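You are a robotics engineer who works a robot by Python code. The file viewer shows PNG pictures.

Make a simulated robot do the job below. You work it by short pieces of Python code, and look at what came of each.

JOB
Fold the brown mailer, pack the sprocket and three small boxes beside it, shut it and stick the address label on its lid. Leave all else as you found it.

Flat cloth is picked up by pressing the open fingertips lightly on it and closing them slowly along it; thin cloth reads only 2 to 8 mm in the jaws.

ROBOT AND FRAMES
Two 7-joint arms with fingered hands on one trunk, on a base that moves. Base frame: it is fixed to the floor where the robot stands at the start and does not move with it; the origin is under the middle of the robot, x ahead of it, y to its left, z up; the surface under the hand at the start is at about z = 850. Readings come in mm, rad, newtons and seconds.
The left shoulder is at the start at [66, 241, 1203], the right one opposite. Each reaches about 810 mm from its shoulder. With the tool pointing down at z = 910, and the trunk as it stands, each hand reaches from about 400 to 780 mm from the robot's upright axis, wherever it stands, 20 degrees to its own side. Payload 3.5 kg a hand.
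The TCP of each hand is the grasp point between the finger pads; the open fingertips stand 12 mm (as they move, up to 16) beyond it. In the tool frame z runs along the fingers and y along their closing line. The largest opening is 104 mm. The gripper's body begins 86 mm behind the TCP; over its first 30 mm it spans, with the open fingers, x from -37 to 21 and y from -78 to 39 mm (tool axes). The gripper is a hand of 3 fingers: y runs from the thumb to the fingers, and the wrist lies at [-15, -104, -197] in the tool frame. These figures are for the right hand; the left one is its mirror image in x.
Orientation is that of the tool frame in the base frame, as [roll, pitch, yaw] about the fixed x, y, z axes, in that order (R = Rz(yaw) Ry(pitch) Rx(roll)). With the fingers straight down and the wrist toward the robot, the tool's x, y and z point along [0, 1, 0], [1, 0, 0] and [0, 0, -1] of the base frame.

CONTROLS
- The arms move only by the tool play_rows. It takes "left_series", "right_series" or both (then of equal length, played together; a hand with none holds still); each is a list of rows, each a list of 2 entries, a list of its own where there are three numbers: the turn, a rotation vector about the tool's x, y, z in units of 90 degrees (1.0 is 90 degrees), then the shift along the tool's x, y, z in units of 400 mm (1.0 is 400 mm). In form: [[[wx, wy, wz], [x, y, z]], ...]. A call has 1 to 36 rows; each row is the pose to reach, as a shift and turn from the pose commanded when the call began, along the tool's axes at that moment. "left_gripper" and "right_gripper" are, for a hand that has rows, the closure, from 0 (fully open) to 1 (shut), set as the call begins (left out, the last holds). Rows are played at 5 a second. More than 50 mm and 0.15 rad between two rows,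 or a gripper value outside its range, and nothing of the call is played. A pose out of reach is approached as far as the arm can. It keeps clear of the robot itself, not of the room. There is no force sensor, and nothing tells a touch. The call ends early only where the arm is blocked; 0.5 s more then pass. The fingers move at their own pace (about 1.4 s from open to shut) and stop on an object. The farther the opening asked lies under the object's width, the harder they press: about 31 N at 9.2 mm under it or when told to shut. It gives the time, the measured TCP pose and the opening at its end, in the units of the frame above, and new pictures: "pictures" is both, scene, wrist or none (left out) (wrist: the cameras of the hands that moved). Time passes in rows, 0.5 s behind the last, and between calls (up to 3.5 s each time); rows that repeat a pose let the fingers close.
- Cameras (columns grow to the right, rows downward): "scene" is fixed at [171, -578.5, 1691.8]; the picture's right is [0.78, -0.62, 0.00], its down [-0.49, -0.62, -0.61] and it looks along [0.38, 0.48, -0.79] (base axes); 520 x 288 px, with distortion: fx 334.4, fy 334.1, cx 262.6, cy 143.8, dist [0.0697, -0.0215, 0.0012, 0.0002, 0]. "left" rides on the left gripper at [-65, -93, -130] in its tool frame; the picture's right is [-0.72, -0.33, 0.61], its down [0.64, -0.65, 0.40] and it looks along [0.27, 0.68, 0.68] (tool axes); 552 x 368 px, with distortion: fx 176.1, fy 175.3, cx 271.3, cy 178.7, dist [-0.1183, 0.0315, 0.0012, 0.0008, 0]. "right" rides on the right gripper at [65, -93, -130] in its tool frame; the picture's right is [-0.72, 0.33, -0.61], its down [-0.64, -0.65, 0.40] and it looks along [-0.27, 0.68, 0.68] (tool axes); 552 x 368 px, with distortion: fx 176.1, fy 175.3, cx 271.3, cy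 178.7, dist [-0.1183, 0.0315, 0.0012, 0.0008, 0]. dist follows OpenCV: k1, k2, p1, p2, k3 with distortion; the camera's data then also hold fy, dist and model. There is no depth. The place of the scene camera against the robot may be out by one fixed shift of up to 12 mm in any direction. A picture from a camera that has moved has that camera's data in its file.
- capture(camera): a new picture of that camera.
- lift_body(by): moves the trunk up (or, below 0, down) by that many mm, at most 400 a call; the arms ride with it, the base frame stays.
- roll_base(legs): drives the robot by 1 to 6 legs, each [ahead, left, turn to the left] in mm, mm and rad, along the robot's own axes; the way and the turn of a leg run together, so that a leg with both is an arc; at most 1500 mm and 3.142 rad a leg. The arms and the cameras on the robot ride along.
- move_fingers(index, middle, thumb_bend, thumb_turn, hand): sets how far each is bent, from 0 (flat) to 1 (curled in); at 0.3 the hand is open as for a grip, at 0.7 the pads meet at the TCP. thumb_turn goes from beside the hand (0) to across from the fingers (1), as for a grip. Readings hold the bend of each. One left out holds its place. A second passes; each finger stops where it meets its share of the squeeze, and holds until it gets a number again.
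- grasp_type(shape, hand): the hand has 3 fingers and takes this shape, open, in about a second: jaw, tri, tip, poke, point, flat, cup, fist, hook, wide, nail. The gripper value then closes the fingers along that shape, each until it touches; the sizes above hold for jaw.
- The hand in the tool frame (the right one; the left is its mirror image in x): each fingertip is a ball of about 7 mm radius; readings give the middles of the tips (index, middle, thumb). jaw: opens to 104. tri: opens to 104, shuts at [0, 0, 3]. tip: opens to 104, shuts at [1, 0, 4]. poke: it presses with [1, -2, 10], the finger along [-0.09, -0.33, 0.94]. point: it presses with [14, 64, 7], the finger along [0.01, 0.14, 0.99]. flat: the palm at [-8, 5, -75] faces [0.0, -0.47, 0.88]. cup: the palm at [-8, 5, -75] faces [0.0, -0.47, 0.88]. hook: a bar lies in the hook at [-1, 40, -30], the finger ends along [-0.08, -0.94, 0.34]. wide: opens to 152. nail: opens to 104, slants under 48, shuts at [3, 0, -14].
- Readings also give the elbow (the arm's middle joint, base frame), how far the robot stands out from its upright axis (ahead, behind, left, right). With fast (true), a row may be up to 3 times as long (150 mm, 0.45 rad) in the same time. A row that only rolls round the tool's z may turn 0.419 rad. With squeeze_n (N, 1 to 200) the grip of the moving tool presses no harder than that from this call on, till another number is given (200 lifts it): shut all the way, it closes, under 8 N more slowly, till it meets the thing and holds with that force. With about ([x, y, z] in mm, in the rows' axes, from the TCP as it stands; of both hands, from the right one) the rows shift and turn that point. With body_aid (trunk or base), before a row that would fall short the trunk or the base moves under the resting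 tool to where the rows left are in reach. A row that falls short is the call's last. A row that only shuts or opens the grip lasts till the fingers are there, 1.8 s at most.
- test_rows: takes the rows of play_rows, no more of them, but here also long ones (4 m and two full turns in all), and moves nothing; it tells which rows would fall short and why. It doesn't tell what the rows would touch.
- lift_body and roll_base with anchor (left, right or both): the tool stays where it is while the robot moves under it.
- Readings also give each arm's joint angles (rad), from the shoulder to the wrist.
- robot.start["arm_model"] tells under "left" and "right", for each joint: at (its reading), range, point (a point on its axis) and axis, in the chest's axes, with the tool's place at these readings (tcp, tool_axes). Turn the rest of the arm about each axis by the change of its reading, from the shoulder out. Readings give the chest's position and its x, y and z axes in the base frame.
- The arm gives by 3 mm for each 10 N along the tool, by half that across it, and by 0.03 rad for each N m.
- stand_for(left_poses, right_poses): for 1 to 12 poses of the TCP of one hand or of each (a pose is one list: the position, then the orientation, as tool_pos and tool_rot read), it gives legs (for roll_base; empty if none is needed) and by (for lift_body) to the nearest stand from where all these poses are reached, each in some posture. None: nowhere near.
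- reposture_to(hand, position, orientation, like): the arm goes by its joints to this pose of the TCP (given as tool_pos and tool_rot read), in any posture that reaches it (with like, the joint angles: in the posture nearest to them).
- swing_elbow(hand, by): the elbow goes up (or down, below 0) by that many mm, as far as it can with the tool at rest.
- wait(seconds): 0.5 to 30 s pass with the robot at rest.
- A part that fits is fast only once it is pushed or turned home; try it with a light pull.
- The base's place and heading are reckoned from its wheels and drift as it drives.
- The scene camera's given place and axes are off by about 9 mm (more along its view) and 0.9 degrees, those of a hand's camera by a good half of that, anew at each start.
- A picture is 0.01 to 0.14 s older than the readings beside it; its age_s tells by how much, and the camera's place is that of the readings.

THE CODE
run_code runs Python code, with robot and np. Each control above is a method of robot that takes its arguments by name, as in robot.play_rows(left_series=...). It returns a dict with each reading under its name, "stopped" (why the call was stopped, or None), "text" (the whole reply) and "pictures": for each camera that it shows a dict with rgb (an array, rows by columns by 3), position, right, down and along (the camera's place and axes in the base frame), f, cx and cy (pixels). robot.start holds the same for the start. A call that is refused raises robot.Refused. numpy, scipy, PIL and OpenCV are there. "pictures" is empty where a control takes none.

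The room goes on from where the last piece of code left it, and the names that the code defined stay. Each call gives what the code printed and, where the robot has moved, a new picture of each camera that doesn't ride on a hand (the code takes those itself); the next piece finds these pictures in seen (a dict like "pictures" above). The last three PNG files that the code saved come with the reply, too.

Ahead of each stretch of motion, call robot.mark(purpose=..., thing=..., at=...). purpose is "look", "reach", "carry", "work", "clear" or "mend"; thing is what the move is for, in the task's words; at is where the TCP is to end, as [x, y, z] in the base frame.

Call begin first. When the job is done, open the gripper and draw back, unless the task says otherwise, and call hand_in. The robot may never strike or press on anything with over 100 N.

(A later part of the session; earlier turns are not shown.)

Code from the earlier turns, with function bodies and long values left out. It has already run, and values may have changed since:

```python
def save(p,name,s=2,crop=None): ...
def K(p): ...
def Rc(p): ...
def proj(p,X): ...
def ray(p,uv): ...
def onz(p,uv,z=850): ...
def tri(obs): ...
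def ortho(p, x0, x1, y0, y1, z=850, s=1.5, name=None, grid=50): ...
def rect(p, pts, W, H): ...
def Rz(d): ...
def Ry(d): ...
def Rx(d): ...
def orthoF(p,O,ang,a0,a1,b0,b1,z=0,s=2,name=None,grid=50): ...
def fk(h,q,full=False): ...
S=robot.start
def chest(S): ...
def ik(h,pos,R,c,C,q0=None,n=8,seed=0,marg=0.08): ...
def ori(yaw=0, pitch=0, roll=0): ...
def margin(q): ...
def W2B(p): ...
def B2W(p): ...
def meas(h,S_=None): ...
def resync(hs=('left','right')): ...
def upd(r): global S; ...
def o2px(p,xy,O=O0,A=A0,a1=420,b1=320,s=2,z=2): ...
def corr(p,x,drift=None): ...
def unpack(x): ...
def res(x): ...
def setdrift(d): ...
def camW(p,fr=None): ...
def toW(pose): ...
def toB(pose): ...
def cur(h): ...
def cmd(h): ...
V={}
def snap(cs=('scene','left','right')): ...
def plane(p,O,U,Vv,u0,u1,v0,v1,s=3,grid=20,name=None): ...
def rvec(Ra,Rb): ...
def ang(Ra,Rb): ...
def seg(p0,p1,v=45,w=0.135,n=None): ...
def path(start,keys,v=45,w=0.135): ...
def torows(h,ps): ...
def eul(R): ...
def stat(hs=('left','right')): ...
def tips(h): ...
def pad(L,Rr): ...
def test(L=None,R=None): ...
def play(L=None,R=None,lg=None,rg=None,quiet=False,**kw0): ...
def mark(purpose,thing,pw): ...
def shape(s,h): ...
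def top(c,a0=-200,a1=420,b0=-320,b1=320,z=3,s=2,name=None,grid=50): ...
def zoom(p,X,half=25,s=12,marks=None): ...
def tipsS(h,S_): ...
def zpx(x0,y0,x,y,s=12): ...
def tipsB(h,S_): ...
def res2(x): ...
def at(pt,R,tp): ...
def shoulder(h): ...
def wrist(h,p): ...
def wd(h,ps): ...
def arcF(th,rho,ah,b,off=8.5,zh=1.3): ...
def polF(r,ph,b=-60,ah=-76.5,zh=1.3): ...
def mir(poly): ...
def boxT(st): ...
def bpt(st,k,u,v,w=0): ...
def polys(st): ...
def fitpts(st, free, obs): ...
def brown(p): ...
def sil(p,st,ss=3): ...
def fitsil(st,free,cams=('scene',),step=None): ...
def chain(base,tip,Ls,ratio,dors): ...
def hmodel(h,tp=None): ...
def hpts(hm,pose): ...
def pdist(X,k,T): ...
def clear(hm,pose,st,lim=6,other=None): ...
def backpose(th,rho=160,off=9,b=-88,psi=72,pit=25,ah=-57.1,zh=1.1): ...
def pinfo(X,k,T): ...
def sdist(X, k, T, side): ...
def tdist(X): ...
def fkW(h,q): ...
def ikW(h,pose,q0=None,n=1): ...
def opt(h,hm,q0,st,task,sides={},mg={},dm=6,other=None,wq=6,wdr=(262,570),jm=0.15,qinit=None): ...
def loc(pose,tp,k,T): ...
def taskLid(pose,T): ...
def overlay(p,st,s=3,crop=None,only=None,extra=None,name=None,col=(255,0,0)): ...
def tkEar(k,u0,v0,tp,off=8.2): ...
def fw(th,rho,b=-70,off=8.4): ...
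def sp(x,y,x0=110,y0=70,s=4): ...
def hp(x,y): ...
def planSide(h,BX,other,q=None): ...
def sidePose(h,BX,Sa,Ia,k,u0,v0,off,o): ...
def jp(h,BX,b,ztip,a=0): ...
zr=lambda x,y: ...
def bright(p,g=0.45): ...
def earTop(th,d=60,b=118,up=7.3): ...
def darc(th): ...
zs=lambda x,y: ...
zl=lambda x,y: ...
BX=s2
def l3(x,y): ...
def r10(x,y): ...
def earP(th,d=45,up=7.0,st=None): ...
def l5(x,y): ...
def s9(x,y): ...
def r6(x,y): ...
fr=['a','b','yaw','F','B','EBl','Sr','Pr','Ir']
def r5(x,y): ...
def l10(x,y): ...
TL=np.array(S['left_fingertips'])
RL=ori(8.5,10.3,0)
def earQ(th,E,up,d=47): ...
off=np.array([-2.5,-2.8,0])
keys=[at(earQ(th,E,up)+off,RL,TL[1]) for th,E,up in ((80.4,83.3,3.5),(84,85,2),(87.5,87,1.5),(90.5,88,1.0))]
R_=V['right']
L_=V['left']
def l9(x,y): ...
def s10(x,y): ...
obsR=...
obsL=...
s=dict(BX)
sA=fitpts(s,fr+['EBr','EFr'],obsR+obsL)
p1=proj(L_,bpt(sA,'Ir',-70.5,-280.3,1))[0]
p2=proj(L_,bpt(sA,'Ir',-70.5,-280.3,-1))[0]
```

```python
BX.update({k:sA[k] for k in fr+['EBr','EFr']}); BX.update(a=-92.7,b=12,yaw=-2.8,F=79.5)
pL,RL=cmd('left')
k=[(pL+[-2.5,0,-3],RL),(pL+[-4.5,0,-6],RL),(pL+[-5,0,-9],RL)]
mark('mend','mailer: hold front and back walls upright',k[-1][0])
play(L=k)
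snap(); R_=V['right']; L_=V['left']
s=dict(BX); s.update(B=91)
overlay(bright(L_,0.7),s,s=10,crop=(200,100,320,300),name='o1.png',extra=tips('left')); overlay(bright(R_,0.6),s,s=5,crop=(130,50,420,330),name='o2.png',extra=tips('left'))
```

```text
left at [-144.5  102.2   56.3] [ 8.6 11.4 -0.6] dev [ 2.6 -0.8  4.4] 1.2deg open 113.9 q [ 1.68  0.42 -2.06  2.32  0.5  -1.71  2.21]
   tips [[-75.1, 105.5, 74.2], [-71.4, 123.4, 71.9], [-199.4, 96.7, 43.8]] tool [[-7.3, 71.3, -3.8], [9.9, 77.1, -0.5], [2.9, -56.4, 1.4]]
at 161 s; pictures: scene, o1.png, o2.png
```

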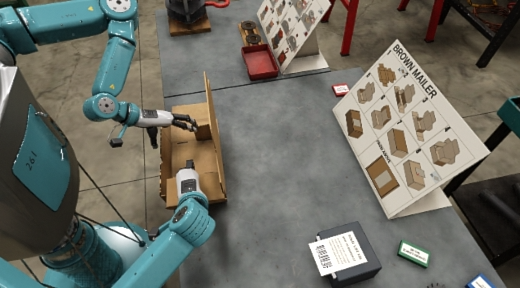

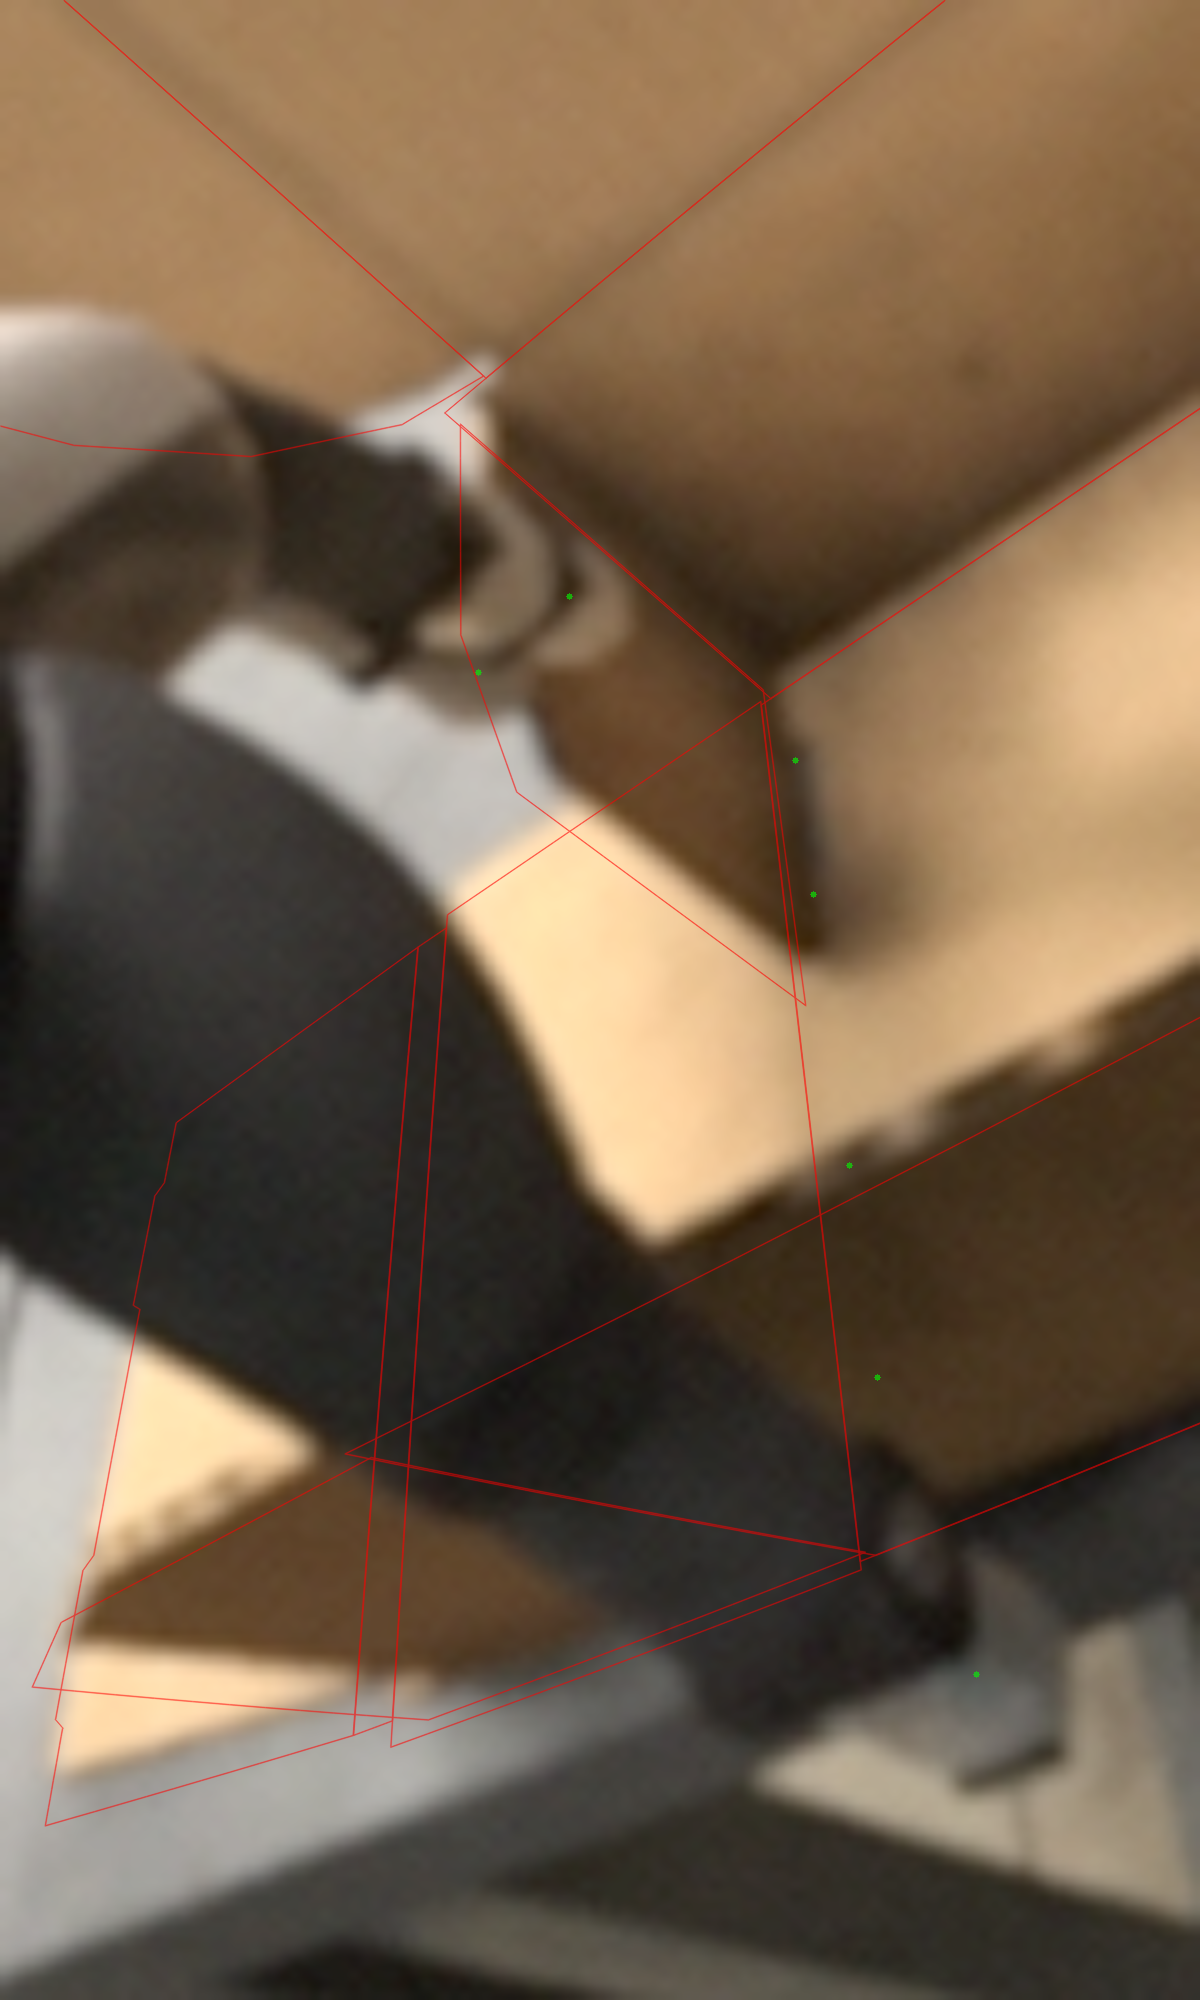

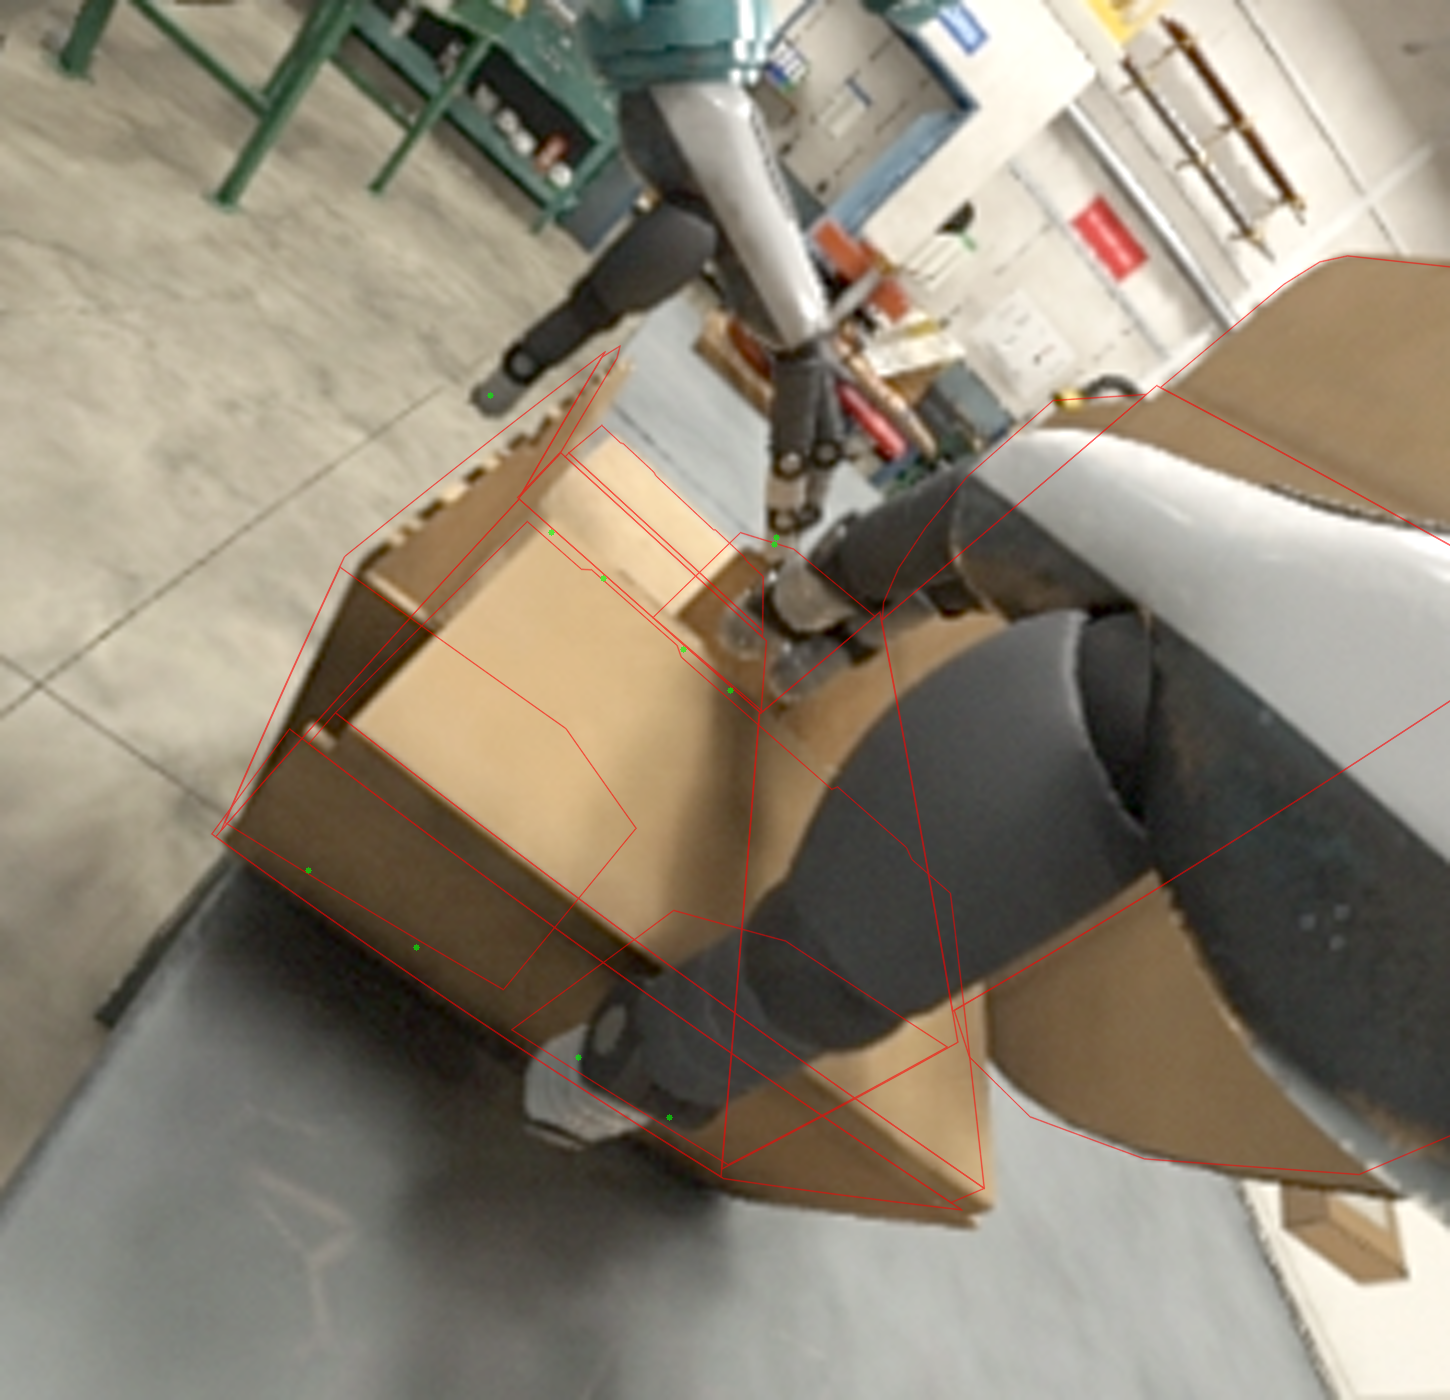

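```python
BX.update(a=-87,b=11,yaw=-3.2,B=82.5,EBl=92)
mark('mend','mailer: hold front and back walls upright',cur('left')[0]+[25,0,15])
upd(robot.move_fingers(index=0.2,middle=0.2,thumb_bend=0.05,hand='left'))
TL=np.array([[-7.3,71.3,-3.8],[11,77,0.5],S['left_fingertips'][2]]); RL=ori(7,6,0)
pt,s=earP(82.5,d=41,up=12); psL=at(pt-np.array([3,0.5,2.5]),RL,TL[1]); print(np.round(pt,1),np.round(psL[0],1),clear(hmodel('left'),(psL[0]+[3,0.5,2.5],RL),s,lim=10))
pL,R0=cmd('left')
play(L=path(cmd('left'),[(pL+[3,0,14],ori(8,9,0)),(psL[0]+[-10,0,3],RL),psL],v=14))
snap(); R_=V['right']; L_=V['left']
overlay(bright(L_,0.7),BX,s=10,crop=(200,100,320,300),name='o1.png',extra=tips('left')); overlay(bright(R_,0.6),BX,s=5,crop=(130,50,420,330),name='o2.png',extra=tips('left'))
```

```text
[-35.4 122.4  89.8] [-113.1  101.6   79.8] {'thb-F': 1, 'thbTip-F': 2, 'midTip-EBl': 7}
left at [-110.1  101.1   83.5] [ 6.9  6.4 -0.3] dev [ 3.  -0.5  3.7] 0.5deg open 131.7 q [ 1.77  0.49 -1.97  2.22  0.68 -1.53  2.02]
   tips [[-39.3, 102.3, 95.3], [-37.5, 121.5, 92.0], [-183.7, 96.1, 80.0]] tool [[-7.3, 71.3, -3.8], [11.5, 75.0, -0.2], [3.8, -73.6, -4.7]]
at 164 s; pictures: scene, o1.png, o2.png
```

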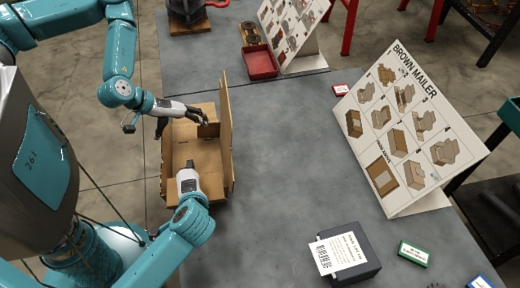

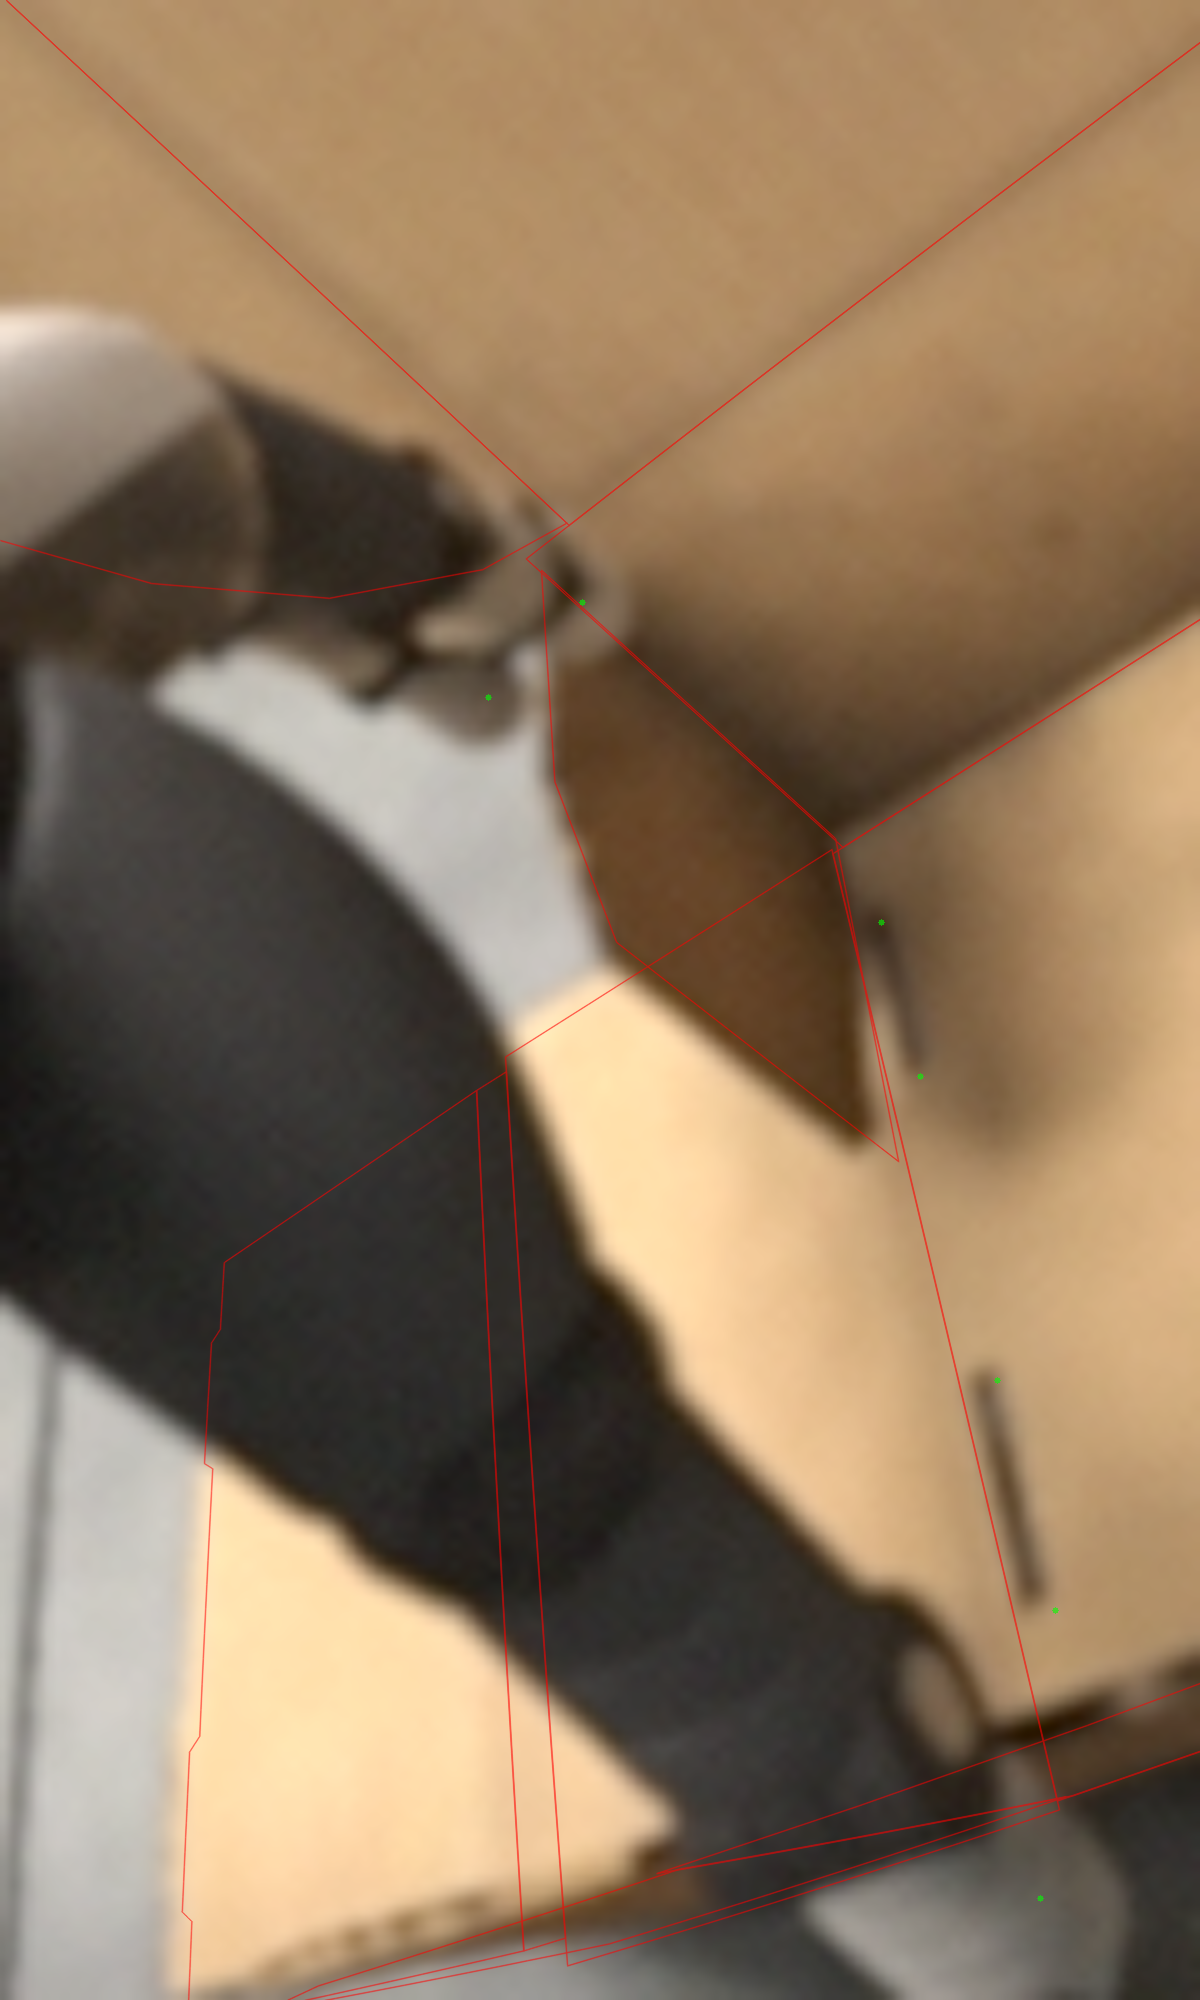

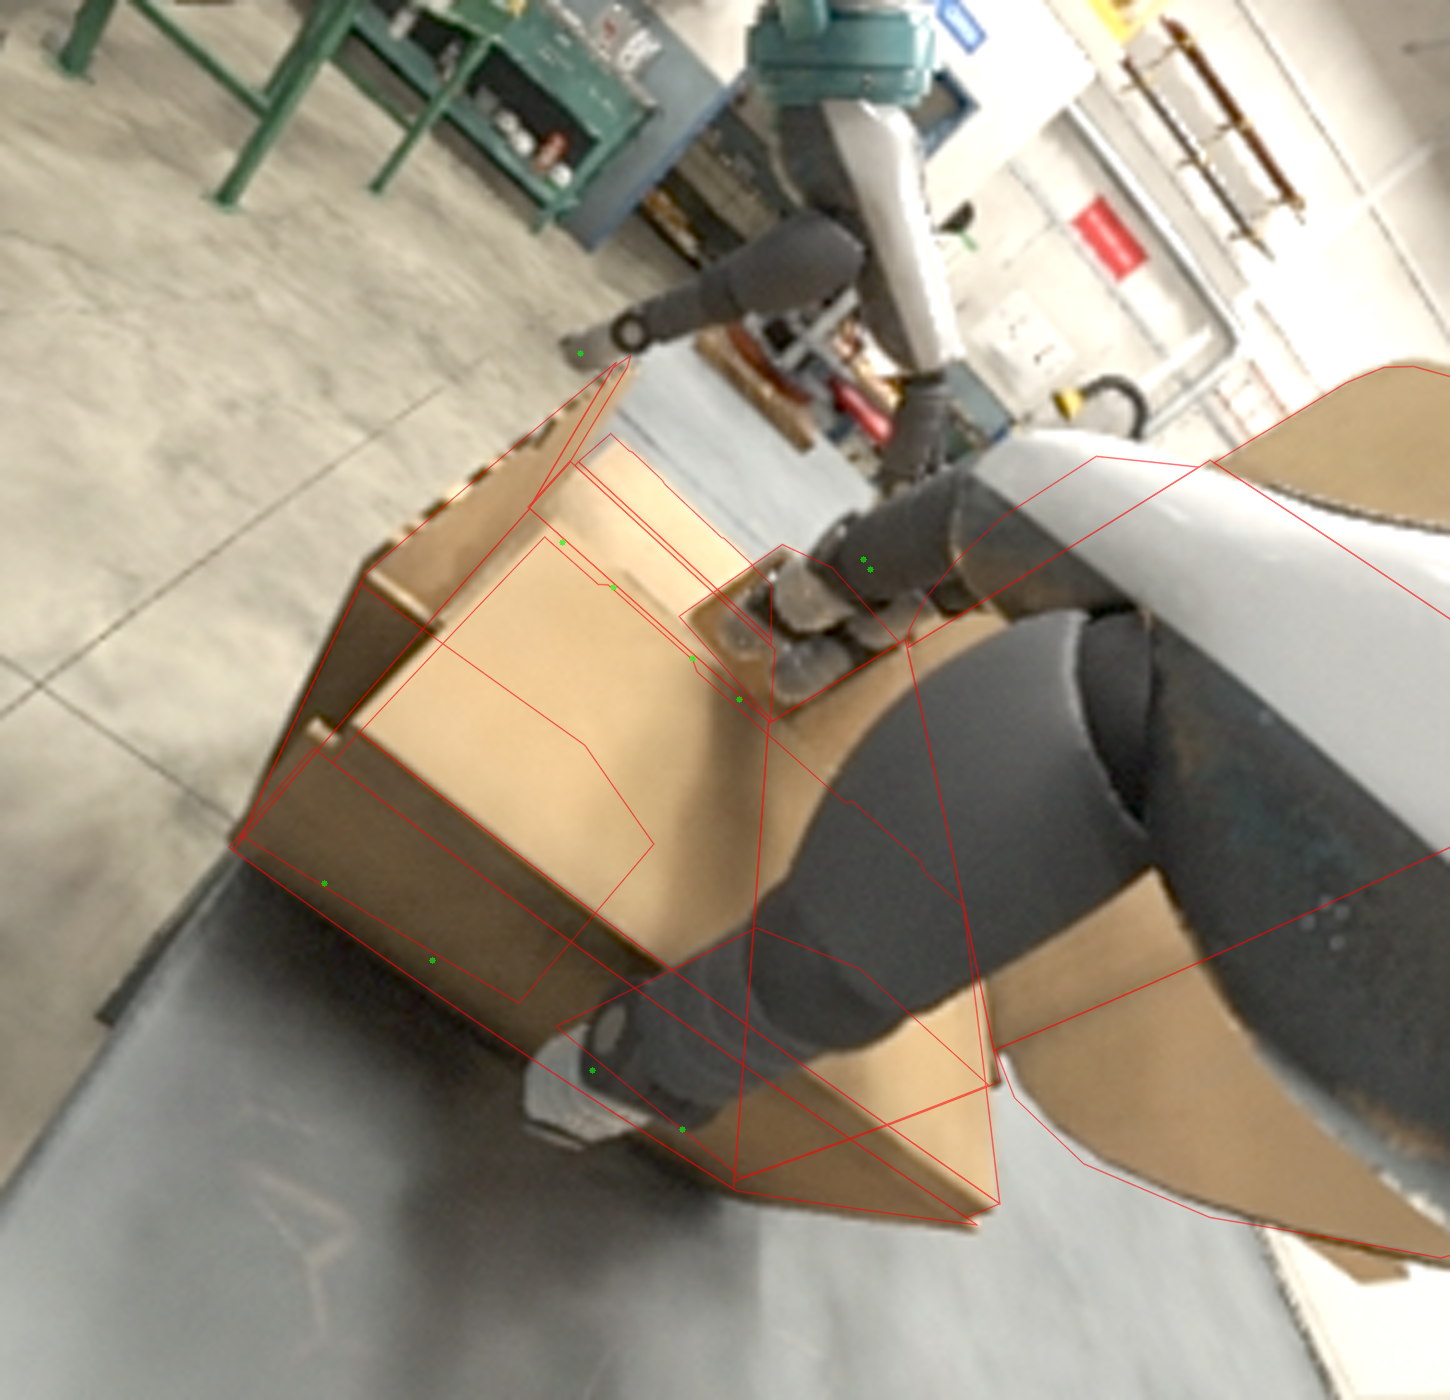

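```python
obsL=[(L_,'EBl',79,187,l10(863,1150)),(L_,'base',55,111.7,l10(880,912)),(L_,'base',25,111.7,l10(918,1065)),(L_,'base',-25,111.7,l10(985,1375)),(L_,'base',-55,111.7,l10(1035,1600)),(L_,'base',75.5,114.5,l10(835,845))]
obsR=[(R_,'base',-77.5,-119,r5(228,838)),(R_,'Sr',77.5,-197,r5(975,1228)),(R_,'F',-154.6,-115.8,r5(365,565)),(R_,'Il',-70.5,280.3,r5(612,440)),(R_,'B',155,-115.8,r5(995,1082)),(R_,'EBl',79,187,r5(690,615))]
sA=fitpts(BX,['a','b','yaw','F','B','EBl'],obsL+obsL+obsR); BX.update(sA)
print(np.round(earQ(BX['B'],BX['EBl'],7,d=42),1), tips('left')[1])
TL=np.array([[-7.3,71.3,-3.8],[11.2,76,0.2],S['left_fingertips'][2]])
off=np.array([-3,-1.0,0])
keys=[at(earQ(th,E,up,d=42)+off,RL,TL[1]) for th,E,up in ((BX['B'],BX['EBl'],3),(85.5,BX['EBl'],1),(88.5,89,0),(91,89,-1.5),(91,89,-5))]
print([np.round(k[0],1) for k in keys])
mark('mend','mailer: hold front and back walls upright',keys[-1][0])
play(L=keys)
snap(); R_=V['right']; L_=V['left']
s=dict(BX); s.update(B=91,EBl=89)
overlay(bright(L_,0.7),s,s=10,crop=(200,100,320,300),name='o1.png',extra=tips('left')); overlay(bright(R_,0.6),s,s=5,crop=(130,50,420,330),name='o2.png',extra=tips('left'))
```

```text
{'a': -86.2, 'b': 12.4, 'yaw': -4.0, 'F': 79.3, 'B': 81.1, 'EBl': 89.8} res [ 0.2  0.4  0.   0.9 -0.2  0.5  0.2 -0.4  0.3 -0.9  1.1 -0.7  0.2  0.4  0.   0.9 -0.2  0.5  0.2 -0.4  0.3 -0.9  1.1 -0.7  0.2  0.3 -0.6 -1.6  0.2 -0.3  0.9
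 -0.5  1.2  0.2 -0.8 -0.3]
[-32.1 124.5  85.7] [-37.52190108 121.47478561  91.98169165]
[array([-108.8,  103.2,   73.9]), array([-114.6,  103.6,   69.4]), array([-118.5,  104.5,   66.4]), array([-121.6,  104.7,   63.1]), array([-121.6,  104.7,   59.6])]
left at [-117.5  103.1   69.3] [ 7.1  8.2 -0.5] dev [ 4.  -1.6  9.7] 2.2deg open 133.4 q [ 1.72  0.48 -2.01  2.24  0.58 -1.57  2.07]
   tips [[-47.2, 104.7, 83.3], [-44.5, 123.2, 78.7], [-192.2, 98.5, 64.8]] tool [[-7.3, 71.3, -3.8], [10.8, 75.6, 1.3], [4.8, -74.5, -6.2]]
at 165 s; pictures: scene, o1.png, o2.png
```

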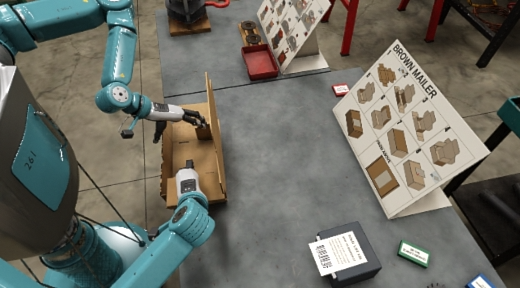

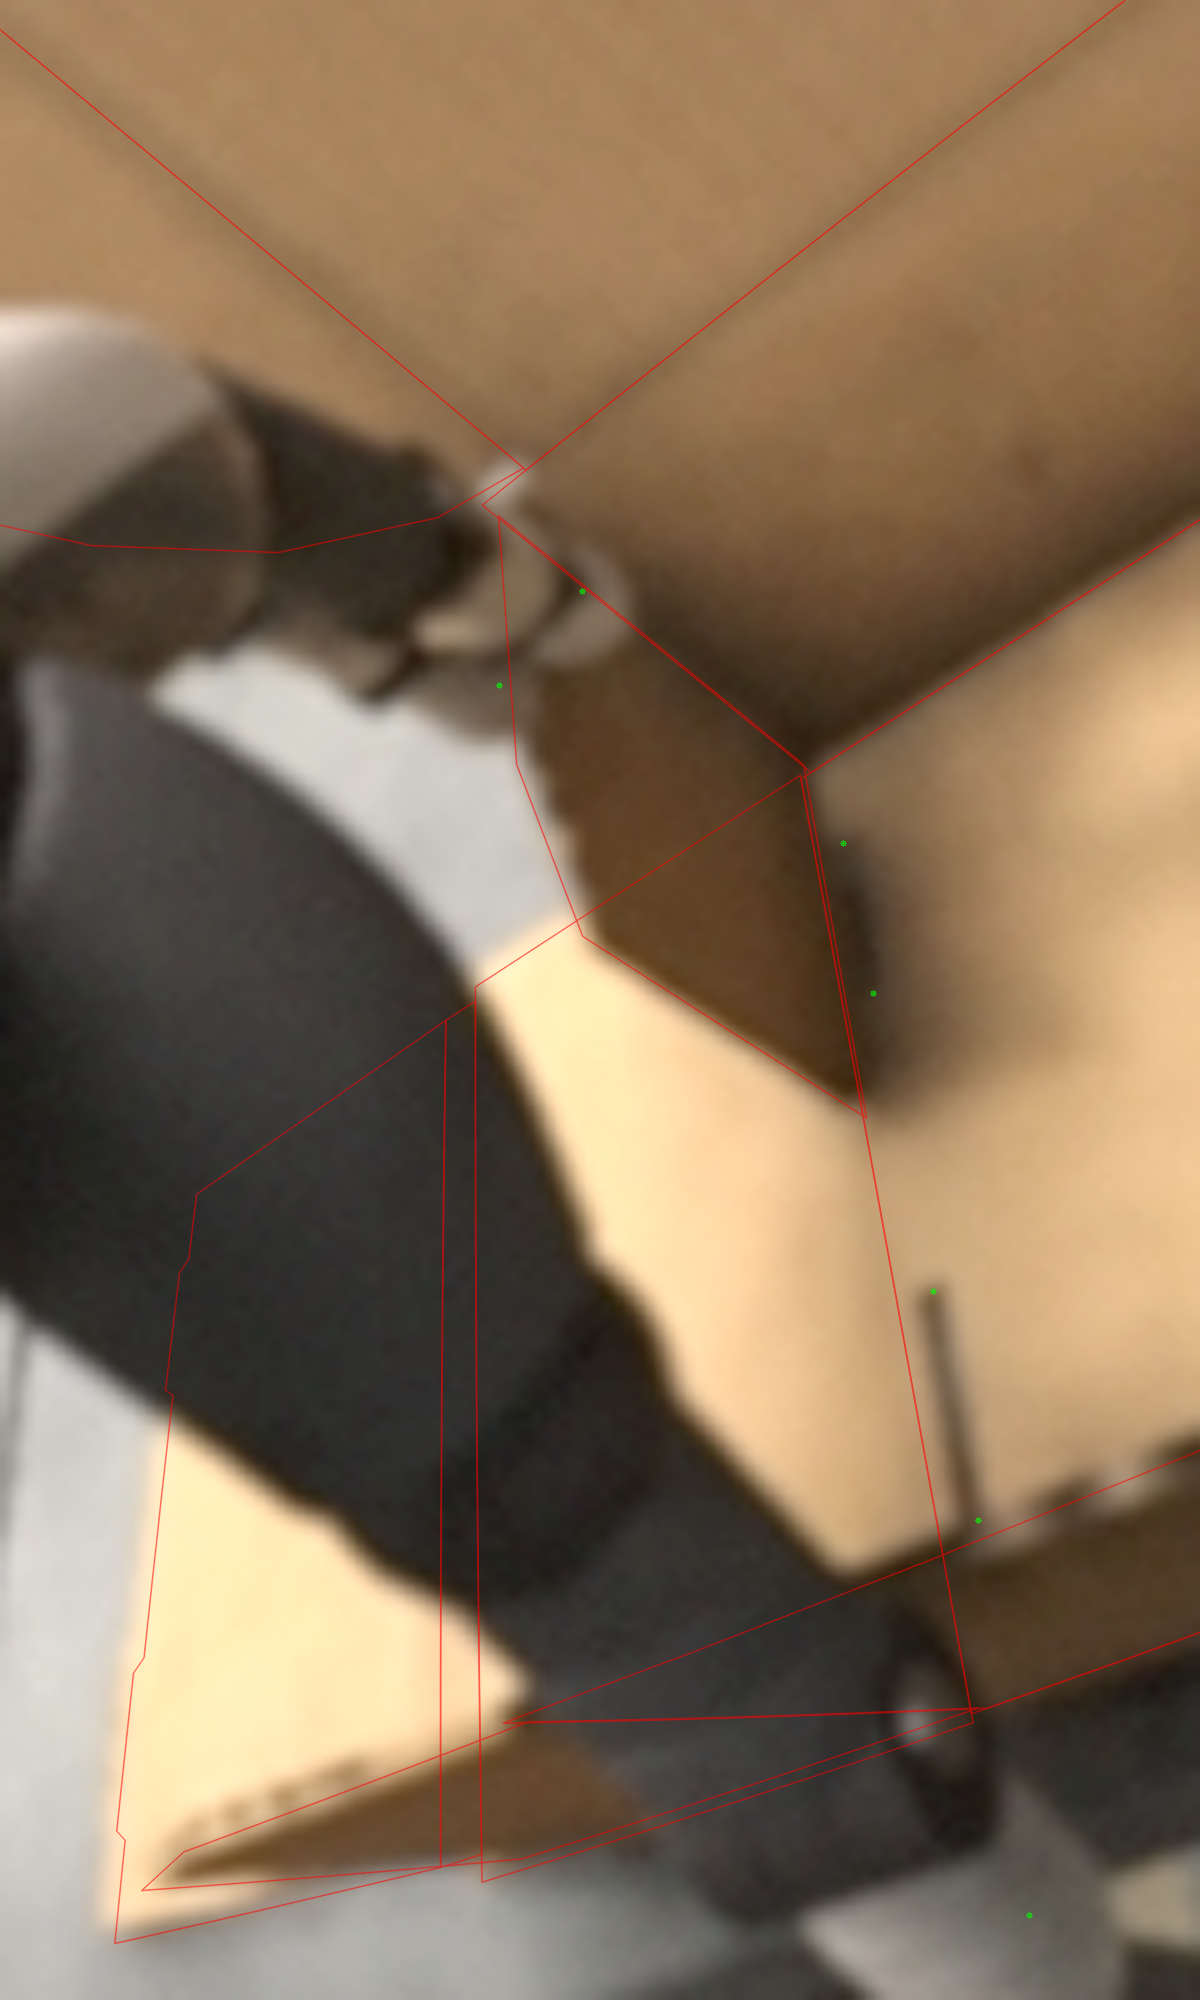

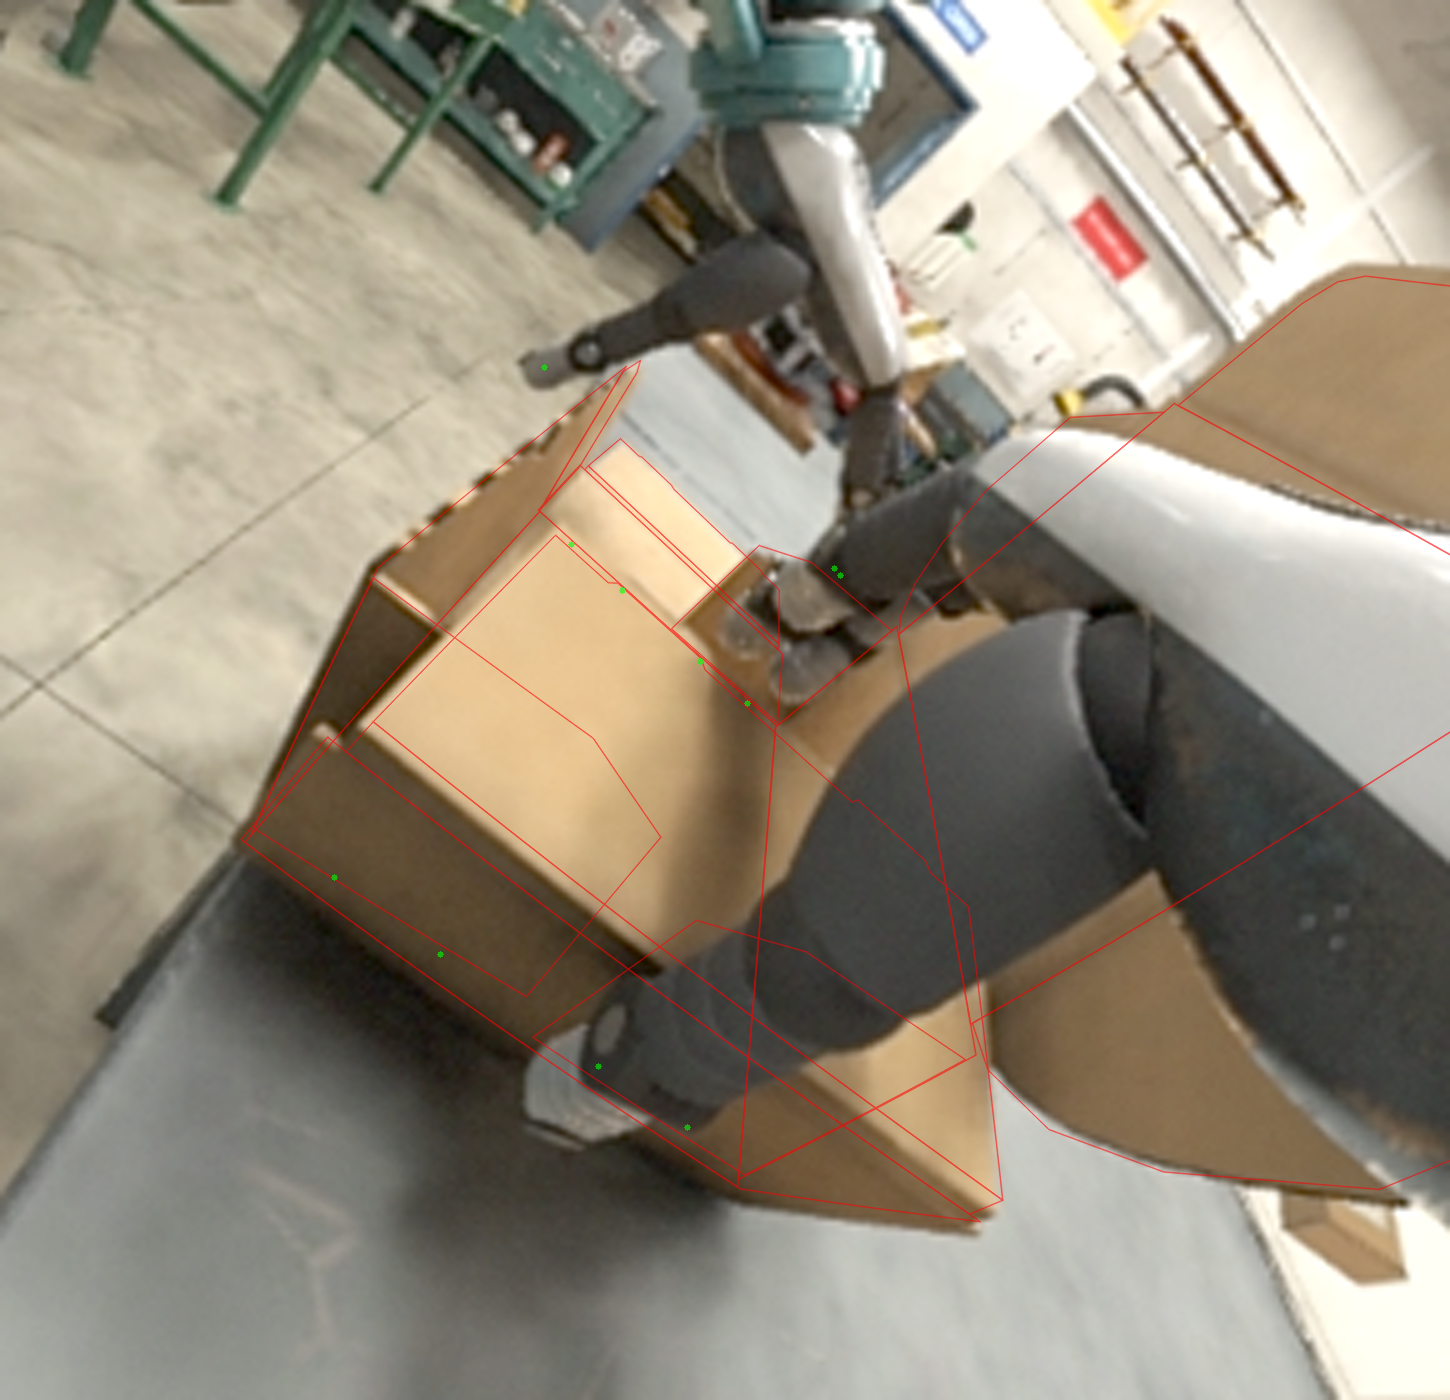

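```python
BX.update(B=91,EBl=89)
mark('mend','mailer: hold front and back walls upright',cur('left')[0])
upd(robot.move_fingers(thumb_bend=0.38,hand='left')); stat(['left']); print(S['left_bend'])
snap(); R_=V['right']; L_=V['left']
s=dict(BX); s.update(F=88)
overlay(bright(L_,0.7),s,s=3,name='o1.png',extra=tips('left')); overlay(bright(R_,0.6),s,s=5,crop=(130,50,420,330),name='o2.png',extra=tips('left'))
```

```text
left at [-117.1  103.2   68.8] [ 7.   8.3 -0.4] dev [ 4.5 -1.5  9.2] 2.4deg open 106.7 q [ 1.72  0.49 -2.01  2.24  0.58 -1.57  2.07]
   tips [[-46.8, 104.6, 83.0], [-44.0, 123.2, 79.8], [-165.4, 104.5, 62.0]] tool [[-7.3, 71.3, -3.8], [10.9, 75.9, -0.1], [7.3, -48.2, -0.2]]
[0.2, 0.2, 0.36, 1.0]
at 167 s; pictures: scene, o1.png, o2.png
```

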